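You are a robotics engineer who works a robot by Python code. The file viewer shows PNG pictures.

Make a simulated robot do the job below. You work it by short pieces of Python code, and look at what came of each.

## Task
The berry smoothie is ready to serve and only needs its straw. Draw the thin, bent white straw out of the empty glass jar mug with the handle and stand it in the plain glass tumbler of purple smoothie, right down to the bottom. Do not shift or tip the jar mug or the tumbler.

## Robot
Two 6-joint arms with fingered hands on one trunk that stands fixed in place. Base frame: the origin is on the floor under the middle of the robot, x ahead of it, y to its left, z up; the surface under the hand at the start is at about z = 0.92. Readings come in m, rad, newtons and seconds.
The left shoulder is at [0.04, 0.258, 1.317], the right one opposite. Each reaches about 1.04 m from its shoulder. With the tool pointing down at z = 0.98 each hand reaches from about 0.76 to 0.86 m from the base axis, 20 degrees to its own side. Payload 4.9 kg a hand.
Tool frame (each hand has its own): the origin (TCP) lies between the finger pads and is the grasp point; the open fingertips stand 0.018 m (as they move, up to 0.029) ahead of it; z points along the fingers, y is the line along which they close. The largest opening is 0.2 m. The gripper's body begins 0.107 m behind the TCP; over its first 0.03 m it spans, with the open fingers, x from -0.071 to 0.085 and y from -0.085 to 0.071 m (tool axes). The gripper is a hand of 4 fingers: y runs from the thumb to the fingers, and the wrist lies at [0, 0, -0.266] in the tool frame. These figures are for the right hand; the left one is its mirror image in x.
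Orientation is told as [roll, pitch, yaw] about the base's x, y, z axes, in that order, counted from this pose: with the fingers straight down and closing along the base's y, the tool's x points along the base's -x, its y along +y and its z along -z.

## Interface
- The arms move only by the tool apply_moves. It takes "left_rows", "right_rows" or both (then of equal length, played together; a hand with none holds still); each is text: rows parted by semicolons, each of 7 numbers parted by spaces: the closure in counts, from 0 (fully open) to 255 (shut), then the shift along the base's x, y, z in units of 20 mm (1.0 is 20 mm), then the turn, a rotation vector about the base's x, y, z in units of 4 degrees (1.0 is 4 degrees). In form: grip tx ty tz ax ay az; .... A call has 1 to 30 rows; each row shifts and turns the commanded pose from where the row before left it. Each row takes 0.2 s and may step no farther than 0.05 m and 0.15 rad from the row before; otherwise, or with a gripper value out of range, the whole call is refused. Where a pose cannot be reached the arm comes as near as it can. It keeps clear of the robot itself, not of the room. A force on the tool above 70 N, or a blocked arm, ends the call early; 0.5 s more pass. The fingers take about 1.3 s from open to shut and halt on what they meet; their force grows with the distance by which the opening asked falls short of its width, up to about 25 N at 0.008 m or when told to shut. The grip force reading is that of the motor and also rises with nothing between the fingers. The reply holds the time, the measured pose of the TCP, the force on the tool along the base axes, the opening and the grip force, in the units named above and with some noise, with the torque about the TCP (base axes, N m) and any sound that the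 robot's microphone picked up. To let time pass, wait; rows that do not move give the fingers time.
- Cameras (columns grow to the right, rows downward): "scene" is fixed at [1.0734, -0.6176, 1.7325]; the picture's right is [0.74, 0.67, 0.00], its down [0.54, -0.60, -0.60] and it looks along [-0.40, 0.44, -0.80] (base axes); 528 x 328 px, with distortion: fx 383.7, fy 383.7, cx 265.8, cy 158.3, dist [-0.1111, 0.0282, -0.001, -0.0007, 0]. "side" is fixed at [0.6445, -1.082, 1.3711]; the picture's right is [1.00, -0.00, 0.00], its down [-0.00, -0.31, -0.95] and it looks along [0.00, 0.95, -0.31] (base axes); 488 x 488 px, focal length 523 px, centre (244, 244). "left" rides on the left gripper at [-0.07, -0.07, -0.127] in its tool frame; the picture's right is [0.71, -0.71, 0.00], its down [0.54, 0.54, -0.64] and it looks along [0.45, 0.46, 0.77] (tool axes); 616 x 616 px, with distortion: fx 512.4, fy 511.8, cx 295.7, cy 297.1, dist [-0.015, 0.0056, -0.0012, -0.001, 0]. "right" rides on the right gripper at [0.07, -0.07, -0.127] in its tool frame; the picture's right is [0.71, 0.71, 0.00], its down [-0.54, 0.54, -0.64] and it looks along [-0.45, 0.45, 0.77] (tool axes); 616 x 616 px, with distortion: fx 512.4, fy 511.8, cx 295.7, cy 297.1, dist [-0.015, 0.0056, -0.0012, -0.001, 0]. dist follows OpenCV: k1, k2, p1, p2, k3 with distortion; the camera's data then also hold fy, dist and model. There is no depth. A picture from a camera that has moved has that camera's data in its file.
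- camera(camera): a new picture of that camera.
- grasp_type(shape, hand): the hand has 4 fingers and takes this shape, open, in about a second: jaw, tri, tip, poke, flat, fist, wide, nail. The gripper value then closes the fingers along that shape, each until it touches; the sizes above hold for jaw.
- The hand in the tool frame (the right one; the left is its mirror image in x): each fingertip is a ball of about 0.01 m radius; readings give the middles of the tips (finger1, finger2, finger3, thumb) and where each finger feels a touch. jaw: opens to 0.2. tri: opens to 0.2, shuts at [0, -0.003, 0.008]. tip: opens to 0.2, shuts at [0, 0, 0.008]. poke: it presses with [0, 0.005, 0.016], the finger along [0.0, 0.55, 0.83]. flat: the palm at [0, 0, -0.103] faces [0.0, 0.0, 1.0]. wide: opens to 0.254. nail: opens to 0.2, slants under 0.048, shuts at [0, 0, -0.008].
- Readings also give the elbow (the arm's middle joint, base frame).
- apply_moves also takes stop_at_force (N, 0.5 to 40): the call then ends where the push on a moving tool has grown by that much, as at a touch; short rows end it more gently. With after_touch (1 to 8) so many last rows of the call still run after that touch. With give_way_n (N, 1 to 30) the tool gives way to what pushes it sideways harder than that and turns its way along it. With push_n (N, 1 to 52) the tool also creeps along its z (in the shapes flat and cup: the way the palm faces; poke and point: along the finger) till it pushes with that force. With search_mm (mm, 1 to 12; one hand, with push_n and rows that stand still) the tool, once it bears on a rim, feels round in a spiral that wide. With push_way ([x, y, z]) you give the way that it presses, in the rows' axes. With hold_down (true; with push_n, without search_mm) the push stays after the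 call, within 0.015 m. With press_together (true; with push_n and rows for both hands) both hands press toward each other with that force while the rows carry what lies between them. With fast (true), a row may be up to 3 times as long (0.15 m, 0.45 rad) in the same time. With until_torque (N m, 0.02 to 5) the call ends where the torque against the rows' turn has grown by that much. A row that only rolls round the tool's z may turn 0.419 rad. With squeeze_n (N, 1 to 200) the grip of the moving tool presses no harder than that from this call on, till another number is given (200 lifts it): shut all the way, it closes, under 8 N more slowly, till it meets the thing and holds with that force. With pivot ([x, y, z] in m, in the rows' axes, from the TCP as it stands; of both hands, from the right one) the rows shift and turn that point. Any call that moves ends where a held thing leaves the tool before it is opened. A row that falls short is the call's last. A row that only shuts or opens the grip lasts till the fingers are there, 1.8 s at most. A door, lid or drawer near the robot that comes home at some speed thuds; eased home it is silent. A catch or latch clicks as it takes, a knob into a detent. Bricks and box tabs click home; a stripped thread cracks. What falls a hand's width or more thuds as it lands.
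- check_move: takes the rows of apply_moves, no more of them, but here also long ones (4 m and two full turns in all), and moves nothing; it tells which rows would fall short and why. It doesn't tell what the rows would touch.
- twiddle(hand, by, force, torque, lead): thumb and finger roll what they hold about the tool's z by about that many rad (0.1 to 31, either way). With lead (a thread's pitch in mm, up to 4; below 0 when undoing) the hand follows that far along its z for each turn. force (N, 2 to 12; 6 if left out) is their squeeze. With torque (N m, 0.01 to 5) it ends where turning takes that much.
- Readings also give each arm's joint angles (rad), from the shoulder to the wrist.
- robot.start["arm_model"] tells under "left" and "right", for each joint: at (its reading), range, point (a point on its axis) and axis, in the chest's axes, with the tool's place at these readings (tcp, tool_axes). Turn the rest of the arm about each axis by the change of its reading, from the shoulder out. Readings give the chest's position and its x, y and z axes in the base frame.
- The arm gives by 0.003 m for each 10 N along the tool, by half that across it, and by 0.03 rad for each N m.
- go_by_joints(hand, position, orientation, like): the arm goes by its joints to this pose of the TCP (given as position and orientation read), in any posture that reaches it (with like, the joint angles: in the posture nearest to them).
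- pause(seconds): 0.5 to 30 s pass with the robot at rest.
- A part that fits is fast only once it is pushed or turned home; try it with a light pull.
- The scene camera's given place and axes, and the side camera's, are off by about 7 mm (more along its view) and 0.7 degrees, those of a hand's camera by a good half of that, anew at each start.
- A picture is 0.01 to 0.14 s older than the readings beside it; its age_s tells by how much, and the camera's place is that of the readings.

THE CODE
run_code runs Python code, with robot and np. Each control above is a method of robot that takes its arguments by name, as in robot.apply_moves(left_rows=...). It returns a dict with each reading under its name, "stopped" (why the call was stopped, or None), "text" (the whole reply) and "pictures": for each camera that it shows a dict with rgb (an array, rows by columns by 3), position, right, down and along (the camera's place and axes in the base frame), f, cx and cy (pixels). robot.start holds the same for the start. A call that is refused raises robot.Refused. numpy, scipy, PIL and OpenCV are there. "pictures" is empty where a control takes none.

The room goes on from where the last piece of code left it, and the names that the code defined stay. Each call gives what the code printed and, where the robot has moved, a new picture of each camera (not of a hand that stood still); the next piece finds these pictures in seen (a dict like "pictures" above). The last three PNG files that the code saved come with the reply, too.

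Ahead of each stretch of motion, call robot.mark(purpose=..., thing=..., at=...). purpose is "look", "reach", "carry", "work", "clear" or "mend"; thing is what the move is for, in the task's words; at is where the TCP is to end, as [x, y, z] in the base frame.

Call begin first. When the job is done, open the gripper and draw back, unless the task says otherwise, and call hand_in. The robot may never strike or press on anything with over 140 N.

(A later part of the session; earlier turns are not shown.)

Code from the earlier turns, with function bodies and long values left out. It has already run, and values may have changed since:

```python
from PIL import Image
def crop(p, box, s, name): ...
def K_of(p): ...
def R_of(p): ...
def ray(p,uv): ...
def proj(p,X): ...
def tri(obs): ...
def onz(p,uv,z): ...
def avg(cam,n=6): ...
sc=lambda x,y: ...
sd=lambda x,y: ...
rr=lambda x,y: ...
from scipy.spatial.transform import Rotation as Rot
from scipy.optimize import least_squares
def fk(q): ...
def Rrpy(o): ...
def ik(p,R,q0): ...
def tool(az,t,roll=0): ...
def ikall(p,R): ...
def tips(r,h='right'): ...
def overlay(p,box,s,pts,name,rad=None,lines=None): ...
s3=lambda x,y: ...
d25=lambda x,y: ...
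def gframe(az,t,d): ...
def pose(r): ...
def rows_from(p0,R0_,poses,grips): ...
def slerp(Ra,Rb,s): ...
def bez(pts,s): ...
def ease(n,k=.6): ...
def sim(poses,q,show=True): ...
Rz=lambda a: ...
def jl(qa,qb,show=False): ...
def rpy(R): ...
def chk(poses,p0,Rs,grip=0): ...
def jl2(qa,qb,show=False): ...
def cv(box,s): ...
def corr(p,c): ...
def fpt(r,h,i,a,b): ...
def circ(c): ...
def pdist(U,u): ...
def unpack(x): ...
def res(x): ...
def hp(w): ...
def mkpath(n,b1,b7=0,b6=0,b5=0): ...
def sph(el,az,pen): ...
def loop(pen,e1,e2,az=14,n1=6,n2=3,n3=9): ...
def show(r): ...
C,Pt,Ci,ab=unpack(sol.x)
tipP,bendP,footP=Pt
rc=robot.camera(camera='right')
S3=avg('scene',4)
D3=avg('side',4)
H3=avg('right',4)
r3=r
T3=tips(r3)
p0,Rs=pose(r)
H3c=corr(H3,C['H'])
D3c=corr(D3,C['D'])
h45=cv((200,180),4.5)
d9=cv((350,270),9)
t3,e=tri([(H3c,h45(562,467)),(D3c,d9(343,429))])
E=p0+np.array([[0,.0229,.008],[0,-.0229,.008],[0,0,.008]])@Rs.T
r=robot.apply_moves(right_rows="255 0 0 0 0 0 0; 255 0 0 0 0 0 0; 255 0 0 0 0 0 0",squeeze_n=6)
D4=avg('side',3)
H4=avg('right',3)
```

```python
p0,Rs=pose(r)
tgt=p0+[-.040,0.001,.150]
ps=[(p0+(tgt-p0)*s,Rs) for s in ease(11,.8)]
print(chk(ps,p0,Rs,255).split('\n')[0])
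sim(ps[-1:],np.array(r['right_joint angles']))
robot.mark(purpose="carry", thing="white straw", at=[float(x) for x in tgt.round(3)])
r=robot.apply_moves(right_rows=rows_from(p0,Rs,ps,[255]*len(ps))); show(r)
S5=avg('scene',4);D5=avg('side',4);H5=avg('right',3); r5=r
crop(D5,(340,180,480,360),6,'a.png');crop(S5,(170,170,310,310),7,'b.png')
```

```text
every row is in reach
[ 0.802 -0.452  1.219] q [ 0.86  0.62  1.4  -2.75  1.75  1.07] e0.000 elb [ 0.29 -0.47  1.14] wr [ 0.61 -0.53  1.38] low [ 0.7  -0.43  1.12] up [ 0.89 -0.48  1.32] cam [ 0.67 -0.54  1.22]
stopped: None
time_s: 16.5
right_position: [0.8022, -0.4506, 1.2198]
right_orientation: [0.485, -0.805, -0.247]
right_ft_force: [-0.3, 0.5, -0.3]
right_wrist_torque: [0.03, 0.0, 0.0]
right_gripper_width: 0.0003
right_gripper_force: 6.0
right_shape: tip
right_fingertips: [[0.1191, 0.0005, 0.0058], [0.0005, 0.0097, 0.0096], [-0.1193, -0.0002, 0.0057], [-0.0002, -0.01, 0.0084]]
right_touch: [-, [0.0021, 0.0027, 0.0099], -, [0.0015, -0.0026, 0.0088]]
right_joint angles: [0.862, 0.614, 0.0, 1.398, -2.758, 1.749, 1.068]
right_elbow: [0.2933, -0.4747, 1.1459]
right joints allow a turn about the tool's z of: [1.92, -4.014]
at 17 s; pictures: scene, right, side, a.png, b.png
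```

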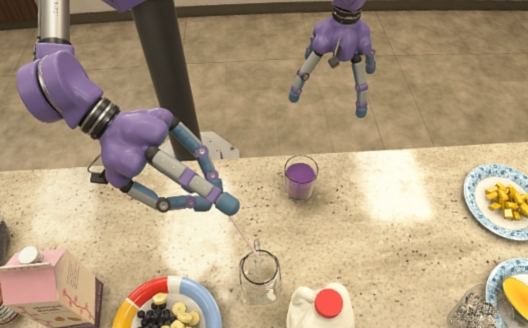

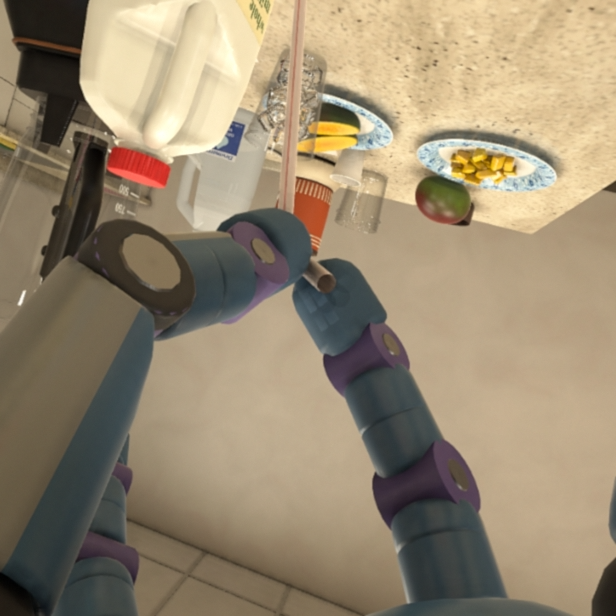

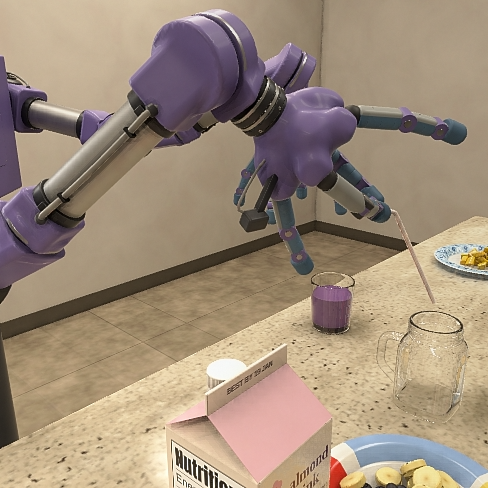

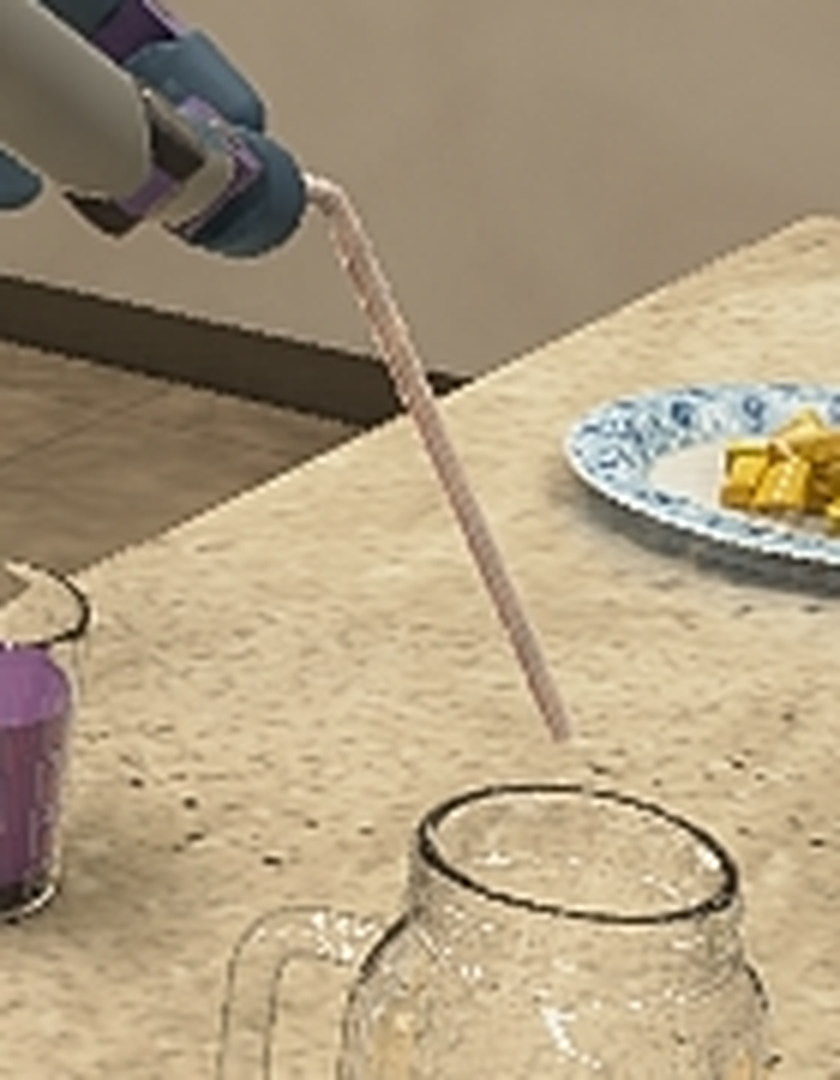

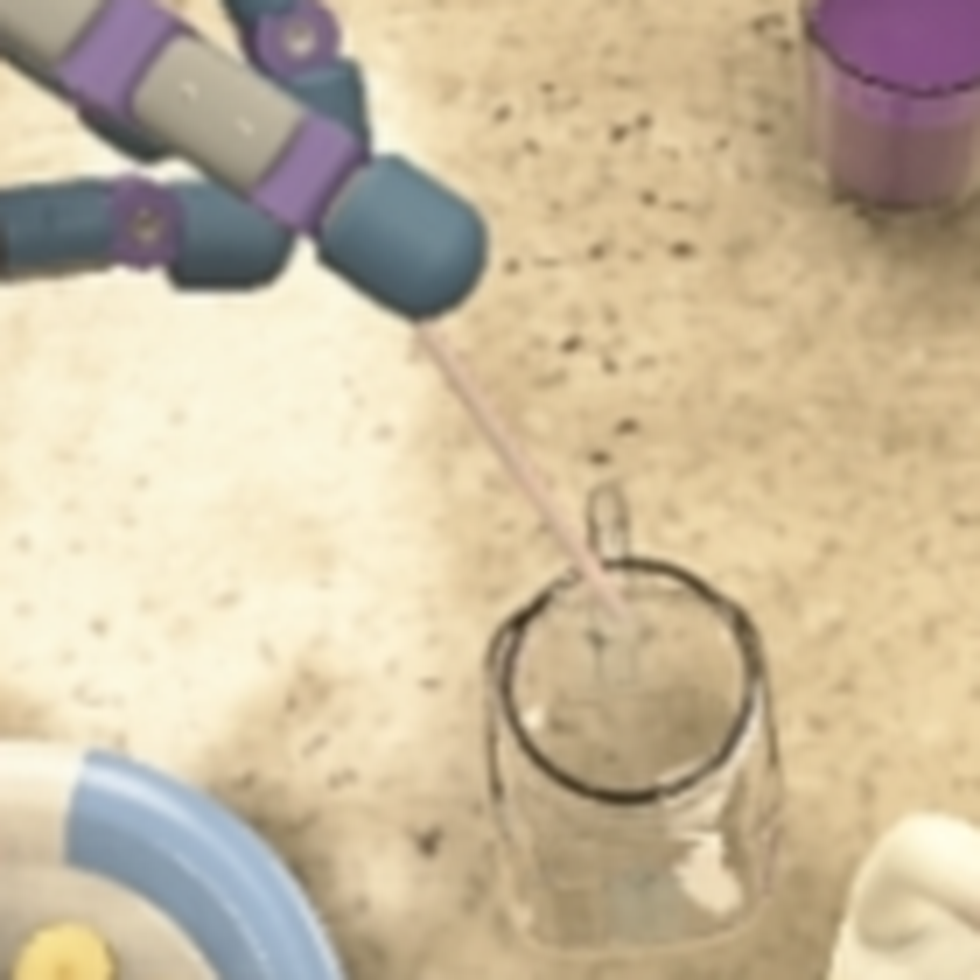

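```python
p0,Rs=pose(r)
Sc=corr(S5,C['S']);Dc=corr(D5,C['D']);Hc=corr(H5,C['H'])
d6=cv((340,180),6);s7=cv((170,170),7)
F,e=tri([(Sc,s7(621,616)),(Dc,d6(564,739))]);print('foot',F,e)
def rb(x):
    L=np.linspace(x[:3],x[3:]+(x[3:]-x[:3])*.1,6)
    return np.r_[proj(Dc,x[:3])[0]-d6(331,195),proj(Dc,x[3:])[0]-d6(564,739),(proj(Sc,x[3:])[0]-s7(621,616))*.5,
      pdist(proj(Sc,L),s7(425,335)),pdist(proj(Sc,L),s7(560,528)),pdist(proj(Hc,L),np.array([299.5,2.]))*.5,pdist(proj(Hc,L),np.array([286.5,205.]))*.5]
f=least_squares(rb,np.r_[bendP+[-.04,0,.15],F],x_scale=.01);B,F=f.x[:3],f.x[3:];print(B,F,f.fun)
ax=B-F;print('len',np.linalg.norm(ax),'lean',np.degrees(np.arccos(ax[2]/np.linalg.norm(ax))),'az',np.degrees(np.arctan2(-ax[1],-ax[0])))
Ft=(F-p0)@Rs;Bt=(B-p0)@Rs;print(Ft,Bt)
TC=Ci[1][:3].copy();print(TC)
# placing attitude
def attitude(yaw,lean):
    a=ax/np.linalg.norm(ax);k=np.cross([0,0,1],a);k/=np.linalg.norm(k)
    return Rz(yaw)@Rot.from_rotvec(k*(np.radians(lean)-np.arccos(a[2]))).as_matrix()@Rs
Rp=attitude(30,26); a2=Rp@(Bt-Ft);a2/=np.linalg.norm(a2);u=-np.r_[a2[:2],0];u/=np.linalg.norm(u)
Fend=np.r_[TC[:2],.932]+u*.007
Fin=np.r_[TC[:2],TC[2]+.02]-u*.008
print('straw axis at rim height, from centre',(Fend+a2*(TC[2]-Fend[2])/a2[2]-TC)@u)
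n=15
ps=[]
for s in ease(n,.8):
    R=slerp(Rs,Rp,s);Fp=bez([F,F+[-.03,.06,.012],Fin+[-.01,-.03,.055],Fin],s);ps.append((Fp-R@Ft,R))
q=sim(ps+[(Fend-Rp@Ft,Rp)],np.array(r['right_joint angles']))
print(chk(ps+[(Fend-Rp@Ft,Rp)],p0,Rs,255))
LH=np.r_[tips(r,'left'),[[.779,-.08,1.237],[.738,.01,1.24],[.705,-.08,1.16]]]
print(min(np.linalg.norm((p+hp(0)@R.T)[:,None]-LH[None],axis=2).min() for p,R in ps))
```

```text
foot [ 0.8957 -0.4364  1.0802] [0.001, 0.001]
[ 0.8312 -0.4468  1.2068] [ 0.8964 -0.4372  1.0803] [ 0.0705 -0.0303  0.0981 -0.202   0.0663  0.5431  0.0172 -0.4091 -0.2664 -0.0379]
len 0.1426516869035464 lean 27.530799537390358 az 8.325278001129213
[ 0.0395 -0.0428  0.1585] [-0.0095 -0.0038  0.0303]
[ 0.8047 -0.1915  1.0139]
straw axis at rim height, from centre -0.03296677467085716
[ 0.8   -0.448  1.221] q [ 0.86  0.61  1.4  -2.76  1.76  1.06] e0.000 elb [ 0.29 -0.47  1.14] wr [ 0.61 -0.53  1.38] low [ 0.7  -0.43  1.12] up [ 0.89 -0.47  1.33] cam [ 0.67 -0.54  1.23]
[ 0.797 -0.442  1.222] q [ 0.86  0.61  1.41 -2.75  1.77  1.05] e0.000 elb [ 0.29 -0.47  1.14] wr [ 0.61 -0.53  1.39] low [ 0.7  -0.42  1.13] up [ 0.89 -0.46  1.33] cam [ 0.67 -0.54  1.23]
[ 0.791 -0.432  1.224] q [ 0.85  0.61  1.43 -2.74  1.8   1.03] e0.000 elb [ 0.29 -0.47  1.14] wr [ 0.6  -0.52  1.39] low [ 0.69 -0.42  1.13] up [ 0.88 -0.45  1.33] cam [ 0.66 -0.53  1.23]
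[ 0.784 -0.418  1.225] q [ 0.84  0.61  1.46 -2.73  1.82  1.01] e0.000 elb [ 0.29 -0.47  1.14] wr [ 0.6  -0.51  1.39] low [ 0.68 -0.41  1.13] up [ 0.87 -0.44  1.33] cam [ 0.66 -0.52  1.23]
[ 0.774 -0.4    1.226] q [ 0.83  0.6   1.5  -2.72  1.85  1.  ] e0.000 elb [ 0.29 -0.47  1.13] wr [ 0.59 -0.5   1.39] low [ 0.67 -0.39  1.13] up [ 0.87 -0.41  1.33] cam [ 0.66 -0.51  1.23]
[ 0.763 -0.378  1.226] q [ 0.82  0.59  1.54 -2.72  1.89  0.98] e0.000 elb [ 0.29 -0.47  1.13] wr [ 0.59 -0.49  1.39] low [ 0.66 -0.38  1.13] up [ 0.86 -0.39  1.33] cam [ 0.65 -0.49  1.23]
[ 0.752 -0.354  1.224] q [ 0.8   0.57  1.58 -2.72  1.92  0.96] e0.000 elb [ 0.29 -0.46  1.12] wr [ 0.58 -0.48  1.39] low [ 0.65 -0.36  1.13] up [ 0.84 -0.36  1.33] cam [ 0.64 -0.47  1.23]
[ 0.741 -0.33   1.221] q [ 0.78  0.55  1.62 -2.72  1.95  0.94] e0.000 elb [ 0.29 -0.45  1.11] wr [ 0.58 -0.46  1.39] low [ 0.64 -0.34  1.13] up [ 0.83 -0.33  1.33] cam [ 0.64 -0.46  1.23]
[ 0.733 -0.307  1.216] q [ 0.77  0.52  1.65 -2.73  1.98  0.91] e0.000 elb [ 0.29 -0.44  1.11] wr [ 0.58 -0.44  1.38] low [ 0.63 -0.32  1.12] up [ 0.83 -0.3   1.32] cam [ 0.64 -0.44  1.22]
[ 0.727 -0.288  1.209] q [ 0.76  0.49  1.66 -2.74  2.01  0.88] e0.000 elb [ 0.29 -0.43  1.1 ] wr [ 0.58 -0.43  1.38] low [ 0.62 -0.31  1.11] up [ 0.82 -0.28  1.31] cam [ 0.64 -0.42  1.22]
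[ 0.723 -0.274  1.201] q [ 0.75  0.47  1.66 -2.75  2.03  0.84] e0.000 elb [ 0.29 -0.43  1.09] wr [ 0.58 -0.42  1.37] low [ 0.62 -0.3   1.11] up [ 0.82 -0.26  1.3 ] cam [ 0.64 -0.41  1.21]
[ 0.723 -0.263  1.193] q [ 0.74  0.45  1.65 -2.75  2.04  0.8 ] e0.000 elb [ 0.29 -0.42  1.09] wr [ 0.59 -0.42  1.36] low [ 0.62 -0.29  1.1 ] up [ 0.82 -0.25  1.3 ] cam [ 0.65 -0.4   1.2 ]
[ 0.724 -0.257  1.185] q [ 0.74  0.43  1.64 -2.75  2.05  0.76] e0.000 elb [ 0.29 -0.41  1.09] wr [ 0.59 -0.42  1.35] low [ 0.62 -0.29  1.09] up [ 0.82 -0.24  1.29] cam [ 0.65 -0.4   1.19]
[ 0.725 -0.254  1.179] q [ 0.74  0.42  1.62 -2.75  2.05  0.73] e0.000 elb [ 0.29 -0.41  1.09] wr [ 0.6  -0.42  1.35] low [ 0.63 -0.29  1.09] up [ 0.82 -0.23  1.28] cam [ 0.65 -0.4   1.19]
[ 0.726 -0.253  1.176] q [ 0.74  0.42  1.61 -2.75  2.05  0.72] e0.000 elb [ 0.3  -0.41  1.09] wr [ 0.6  -0.42  1.34] low [ 0.63 -0.29  1.08] up [ 0.82 -0.23  1.28] cam [ 0.66 -0.4   1.18]
[ 0.738 -0.243  1.074] q [ 0.6   0.37  1.56 -2.7   1.85  0.69] e0.000 elb [ 0.26 -0.39  1.05] wr [ 0.61 -0.41  1.24] low [ 0.64 -0.28  0.98] up [ 0.83 -0.22  1.18] cam [ 0.67 -0.39  1.08]
every row is in reach
right fingertips at the last pose, as now bent (base frame): [[0.66, -0.266, 0.987], [0.737, -0.232, 1.071], [0.822, -0.217, 1.154], [0.748, -0.248, 1.066]]
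0.16026731870096883
at 17 s; pictures: scene, side
```

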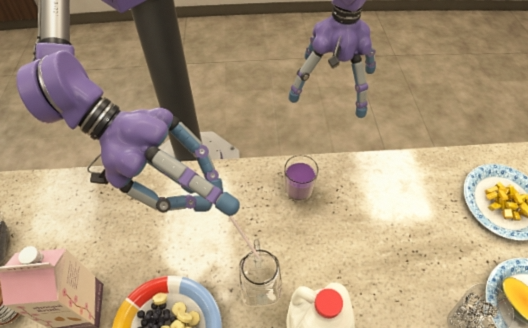

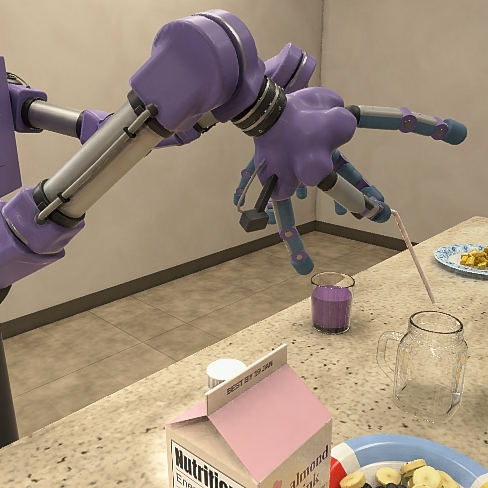

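```python
robot.mark(purpose="carry", thing="white straw", at=[float(x) for x in (Fend-Rp@Ft).round(3)])
r=robot.apply_moves(right_rows=rows_from(p0,Rs,ps,[255]*len(ps))); show(r)
S6=avg('scene',4);D6=avg('side',4);H6=avg('right',3); r6=r
p0,Rs=pose(r);Fm=p0+Rs@Ft;Bm=p0+Rs@Bt;print(Fm,Fin)
overlay(corr(D6,C['D']),(270,180,380,345),7,[Fm,Bm],'a.png',lines=[circ(Ci[1])])
overlay(corr(S6,C['S']),(240,110,340,210),10,[Fm,Bm],'b.png',lines=[circ(Ci[1])])
```

```text
stopped: None
time_s: 20.0
right_position: [0.727, -0.2549, 1.1772]
right_orientation: [0.472, -0.784, 0.29]
right_ft_force: [0.6, 0.2, -0.1]
right_wrist_torque: [-0.02, 0.0, 0.0]
right_gripper_width: 0.0003
right_gripper_force: 5.8
right_shape: tip
right_fingertips: [[0.1177, -0.0002, 0.0062], [0.0004, 0.0096, 0.008], [-0.1193, -0.0002, 0.0057], [-0.0002, -0.01, 0.0084]]
right_touch: [-, [0.0016, 0.0023, 0.0093], -, [0.0015, -0.0029, 0.0085]]
right_joint angles: [0.742, 0.421, 0.0, 1.602, -2.74, 2.047, 0.712]
right_elbow: [0.2916, -0.4086, 1.0856]
right joints allow a turn about the tool's z of: [2.269, -3.665]
[ 0.7992 -0.198   1.0356] [ 0.7984 -0.1964  1.0339]
at 20 s; pictures: scene, right, side, a.png, b.png
```

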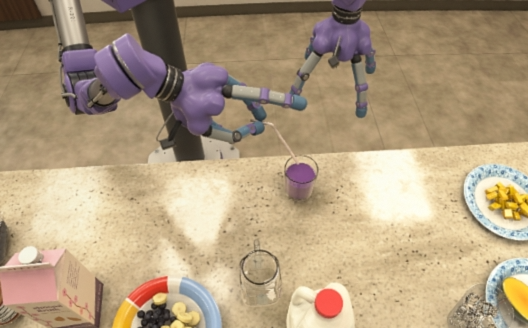

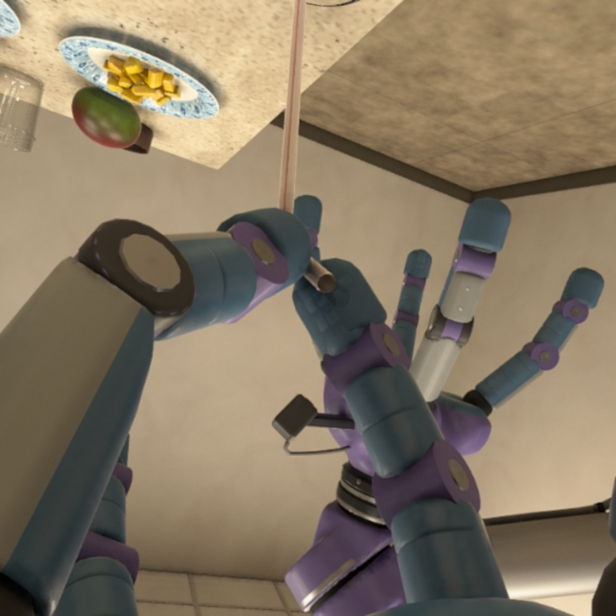

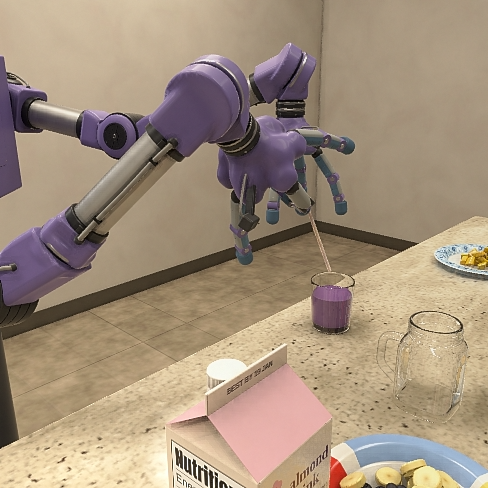

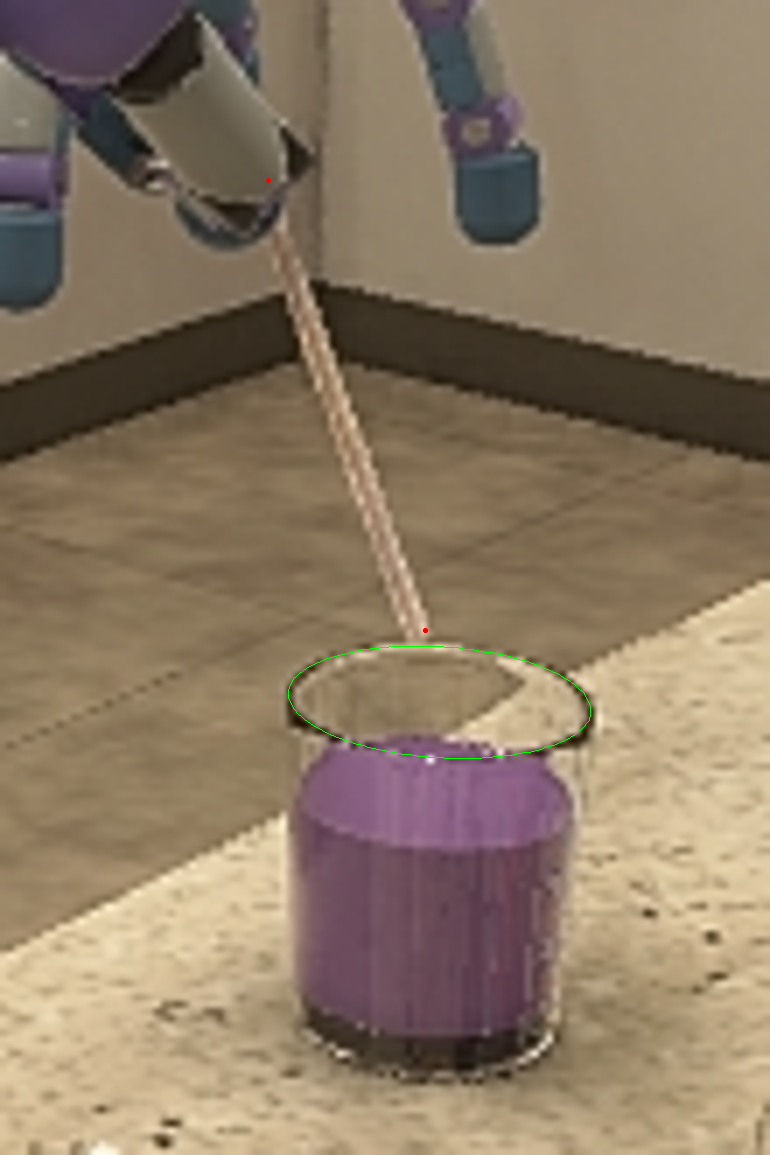

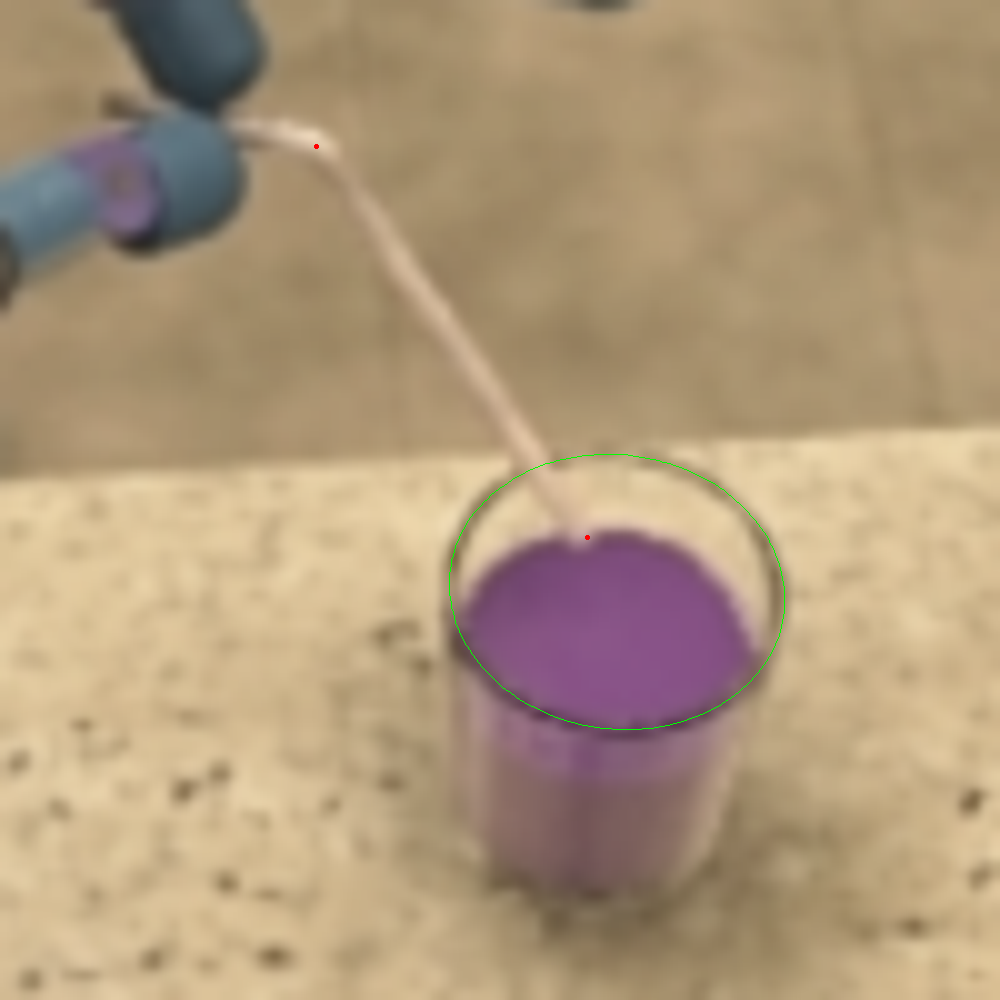

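```python
p0,Rs=pose(r)
Fend=np.r_[TC[:2],.932]+u*.008
tgt=Fend-Rs@Ft
mid=tgt+[0,0,.010]-u*.001
ps=[(p0+(mid-p0)*s,Rs) for s in ease(9,.7)]+[(mid+(tgt-mid)*s,Rs) for s in (.35,.65,.87,1)]
robot.mark(purpose="carry", thing="white straw", at=[float(x) for x in tgt.round(3)])
r=robot.apply_moves(right_rows=rows_from(p0,Rs,ps,[255]*len(ps))); show(r)
S7=avg('scene',4);D7=avg('side',4);H7=avg('right',3); r7_=r
p0,Rs=pose(r);Fm=p0+Rs@Ft;Bm=p0+Rs@Bt;print(Fm,Fend)
overlay(corr(D7,C['D']),(280,220,380,345),8,[Fm,Bm],'a.png',lines=[circ(Ci[1])])
overlay(corr(S7,C['S']),(240,120,340,210),10,[Fm,Bm],'b.png',lines=[circ(Ci[1])])
Image.fromarray(np.concatenate([H6['rgb'][:320,240:380],H7['rgb'][:320,240:380]],1)).resize((980,1120),Image.BICUBIC).save('c.png')
```

```text
stopped: None
time_s: 22.9
right_position: [0.7377, -0.242, 1.073]
right_orientation: [0.472, -0.784, 0.29]
right_ft_force: [0.4, 0.2, 0.0]
right_wrist_torque: [0.01, 0.04, 0.0]
right_gripper_width: 0.001
right_gripper_force: 6.0
right_shape: tip
right_fingertips: [[0.1149, 0.0003, 0.0054], [0.0004, 0.0096, 0.008], [-0.1193, -0.0002, 0.0057], [-0.0002, -0.01, 0.0084]]
right_touch: [-, [0.0019, 0.0023, 0.0091], -, [0.0017, -0.0027, 0.0089]]
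right_joint angles: [0.6, 0.365, 0.0, 1.55, -2.7, 1.85, 0.682]
right_elbow: [0.2654, -0.3925, 1.0464]
right joints allow a turn about the tool's z of: [2.269, -3.665]
[ 0.8099 -0.1851  0.9314] [ 0.811  -0.1865  0.932 ]
at 23 s; pictures: scene, right, side, a.png, b.png, c.png
```

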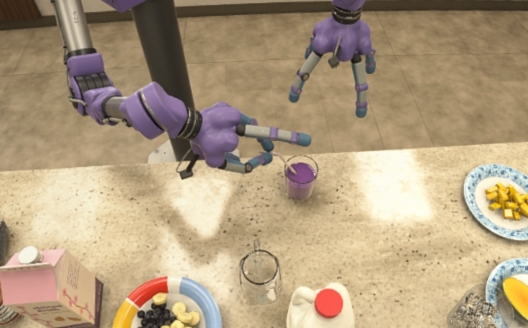

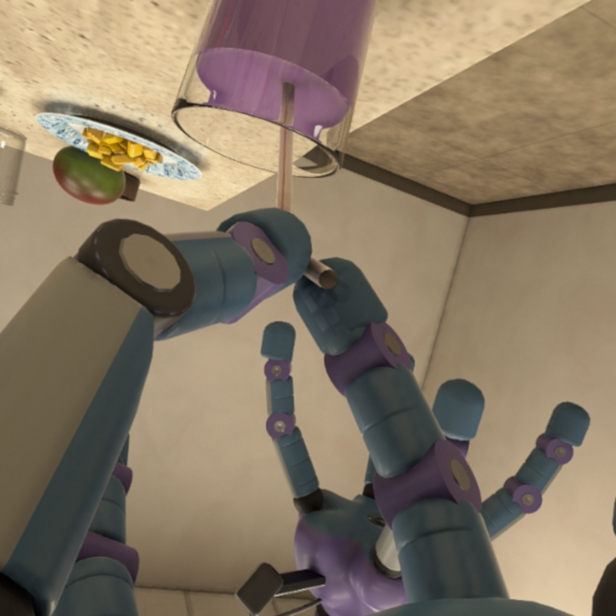

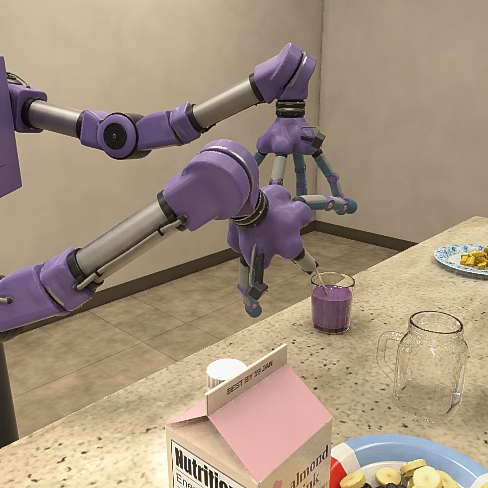

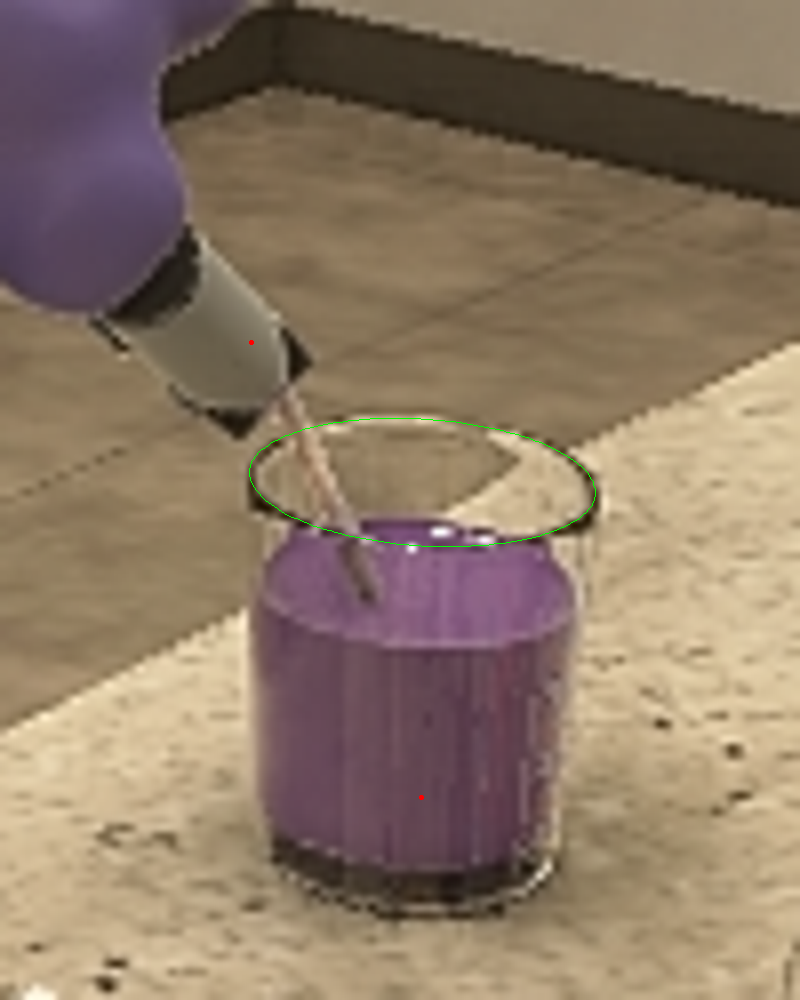

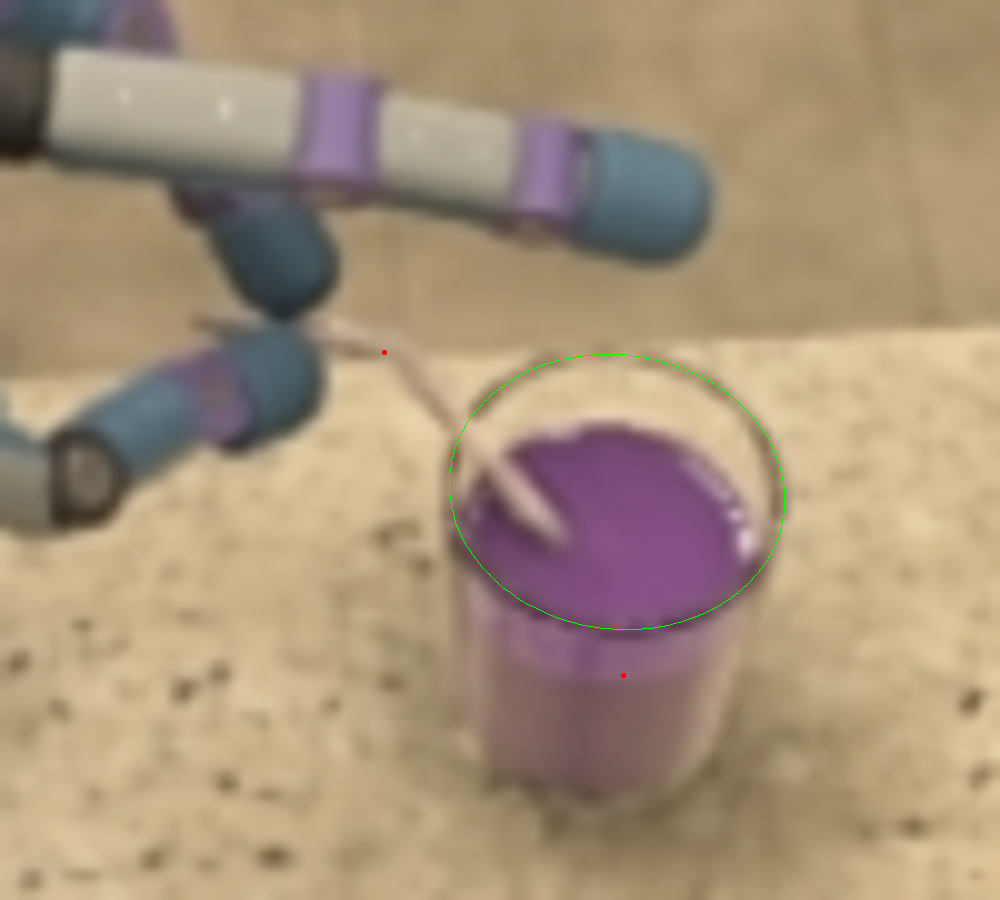

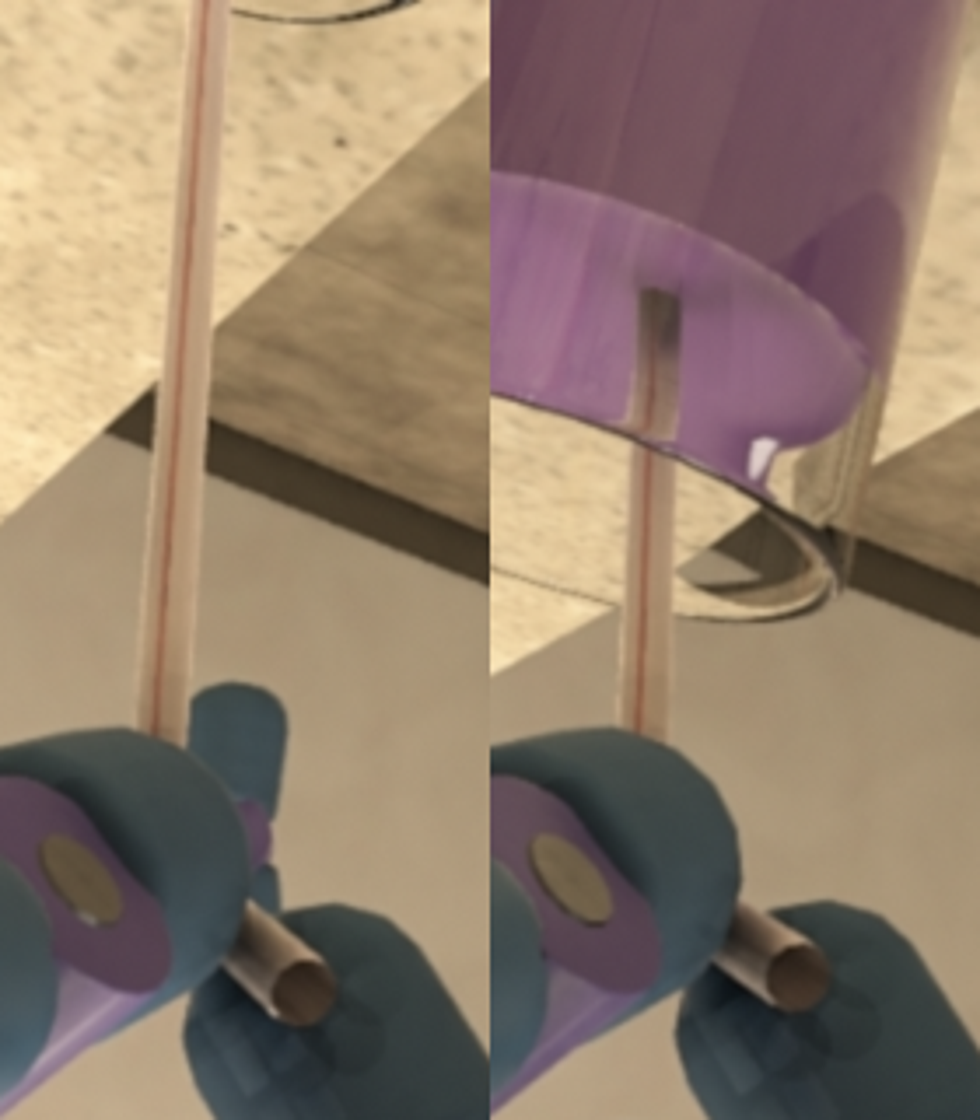

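```python
Sc=corr(S7,C['S']);Dc=corr(D7,C['D']);Hc=corr(H7,C['H'])
a8=cv((280,220),8);b10=cv((240,120),10);hh=lambda x,y:np.array([240+(x-490)/3.5-.5,y/3.5-.5])
PIN=p0+Rs@np.array([.0016,0,.009])
def mv(x,X): return PIN+Rot.from_rotvec(x[:3]).apply(X-PIN)+x[3:]
def rb(x):
    Bx,Fx=mv(x,np.array([Bm,Fm]));L=np.linspace(Bx,Fx,8)
    return np.r_[x[3:]/.0012,x[:3]/.2,pdist(proj(Dc,L),a8(288,405))/.5,pdist(proj(Dc,L),a8(368,598))/.7,pdist(proj(Dc,L),a8(325,490))/.5,
      pdist(proj(Sc,L),b10(555,530))/.7,pdist(proj(Sc,L),b10(440,405))/.7,
      pdist(proj(Hc,L),hh(660,300)),pdist(proj(Hc,L),hh(644,720)),pdist(proj(Hc,L),hh(652,500))]
f=least_squares(rb,np.zeros(6),x_scale=.01);Bx,Fx=mv(f.x,np.array([Bm,Fm]));print(np.degrees(f.x[:3]),f.x[3:],f.fun.round(1))
a2=(Bx-Fx)/np.linalg.norm(Bx-Fx);print('foot',Fx,'from centre',(Fx-TC)[:2],'lean',np.degrees(np.arccos(a2[2])),'at rim',(Fx+a2*(TC[2]-Fx[2])/a2[2]-TC),np.linalg.norm(Fx+a2*(TC[2]-Fx[2])/a2[2]-TC))
overlay(Hc,(150,0,400,320),3.5,[],'a.png',lines=[circ(Ci[1]),[Bx,Fx]])
```

```text
[ 3.1138 -2.7066  0.0381] [0.0003 0.0001 0.0002] [ 0.2  0.1  0.1  0.3 -0.2  0.  -0.3  0.9 -0.1 -0.4 -0.1 -0.1  0.1 -0.1]
foot [ 0.8163 -0.1778  0.938 ] from centre [0.0116 0.0137] lean 30.285177293584656 at rim [-0.0224 -0.0147  0.    ] 0.026847019351211754
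at 23 s; pictures: a.png
```

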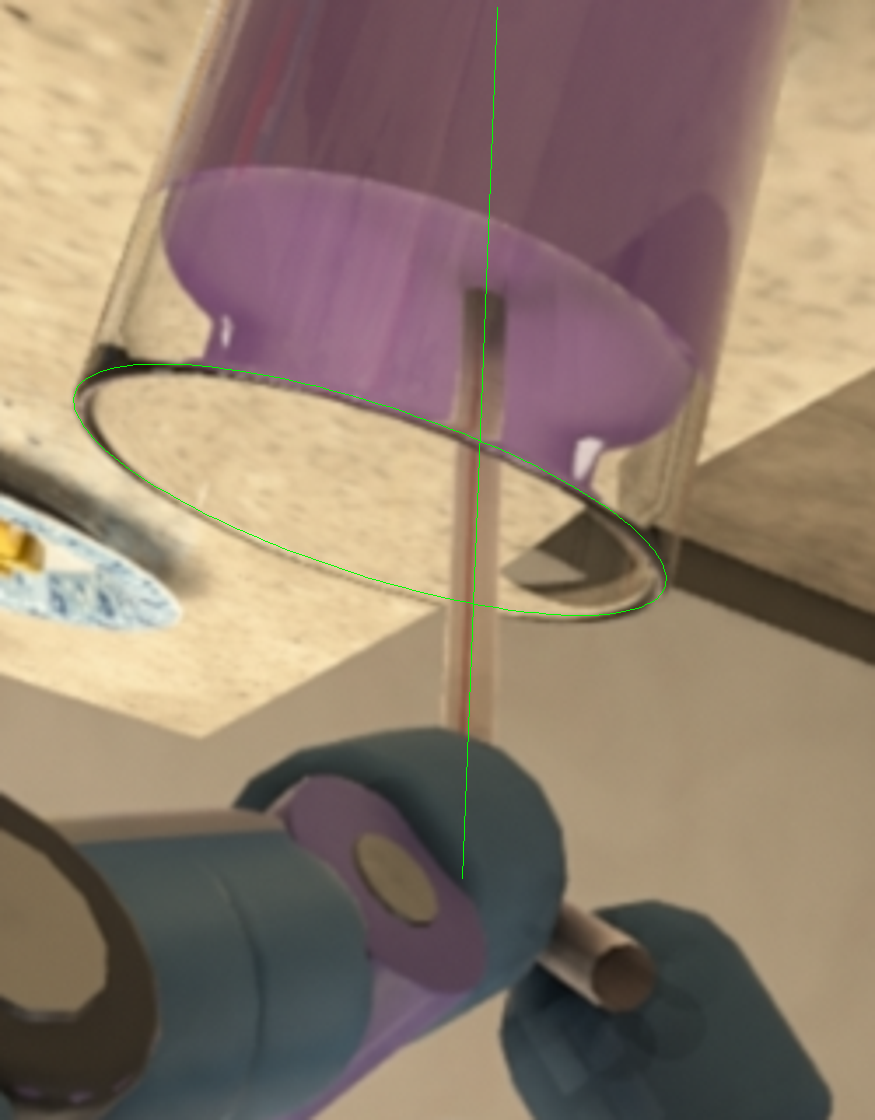

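```python
p0,Rs=pose(r)
tgt=p0-u*.006
ps=[(p0+(tgt-p0)*s,Rs) for s in (.3,.72,1,1)]
robot.mark(purpose="carry", thing="white straw", at=[float(x) for x in tgt.round(3)])
r=robot.apply_moves(right_rows=rows_from(p0,Rs,ps,[255]*4)); print(r['stopped'],r['right_position'],r['right_ft_force'],r.get('right_touch'))
if r['stopped'] is None:
    robot.mark(purpose="clear", thing="white straw", at=[float(x) for x in tgt.round(3)])
    r=robot.apply_moves(right_rows="190 0 0 0 0 0 0; 190 0 0 0 0 0 0"); show(r)
S8=avg('scene',3);D8=avg('side',3);H8=avg('right',3)
crop(H8,(130,0,450,400),3,'a.png');crop(S8,(240,120,340,210),10,'b.png');crop(D8,(270,220,380,345),8,'c.png')
```

```text
None [0.7329, -0.2468, 1.0731] [1.0, 0.7, 1.0] [None, [0.0021, 0.0026, 0.0089], None, [0.0033, -0.0031, 0.0089]]
stopped: None
time_s: 25.5
right_position: [0.7331, -0.2467, 1.0734]
right_orientation: [0.472, -0.782, 0.289]
right_ft_force: [-0.2, -0.5, 0.2]
right_mean force: [-0.05, 0.01, -0.07]
right_wrist_torque: [0.02, -0.04, 0.01]
right_gripper_width: 0.0503
right_gripper_force: 0.1
right_shape: tip
right_fingertips: [[0.1432, 0.0, -0.0108], [0.0002, 0.0355, 0.0083], [-0.1452, -0.0003, -0.0109], [0.0, -0.0348, 0.0078]]
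right_joint angles: [0.585, 0.382, 0.0, 1.569, -2.681, 1.848, 0.691]
right_elbow: [0.2607, -0.3969, 1.0485]
right joints allow a turn about the tool's z of: [2.269, -3.665]
at 26 s; pictures: scene, right, side, a.png, b.png, c.png
```

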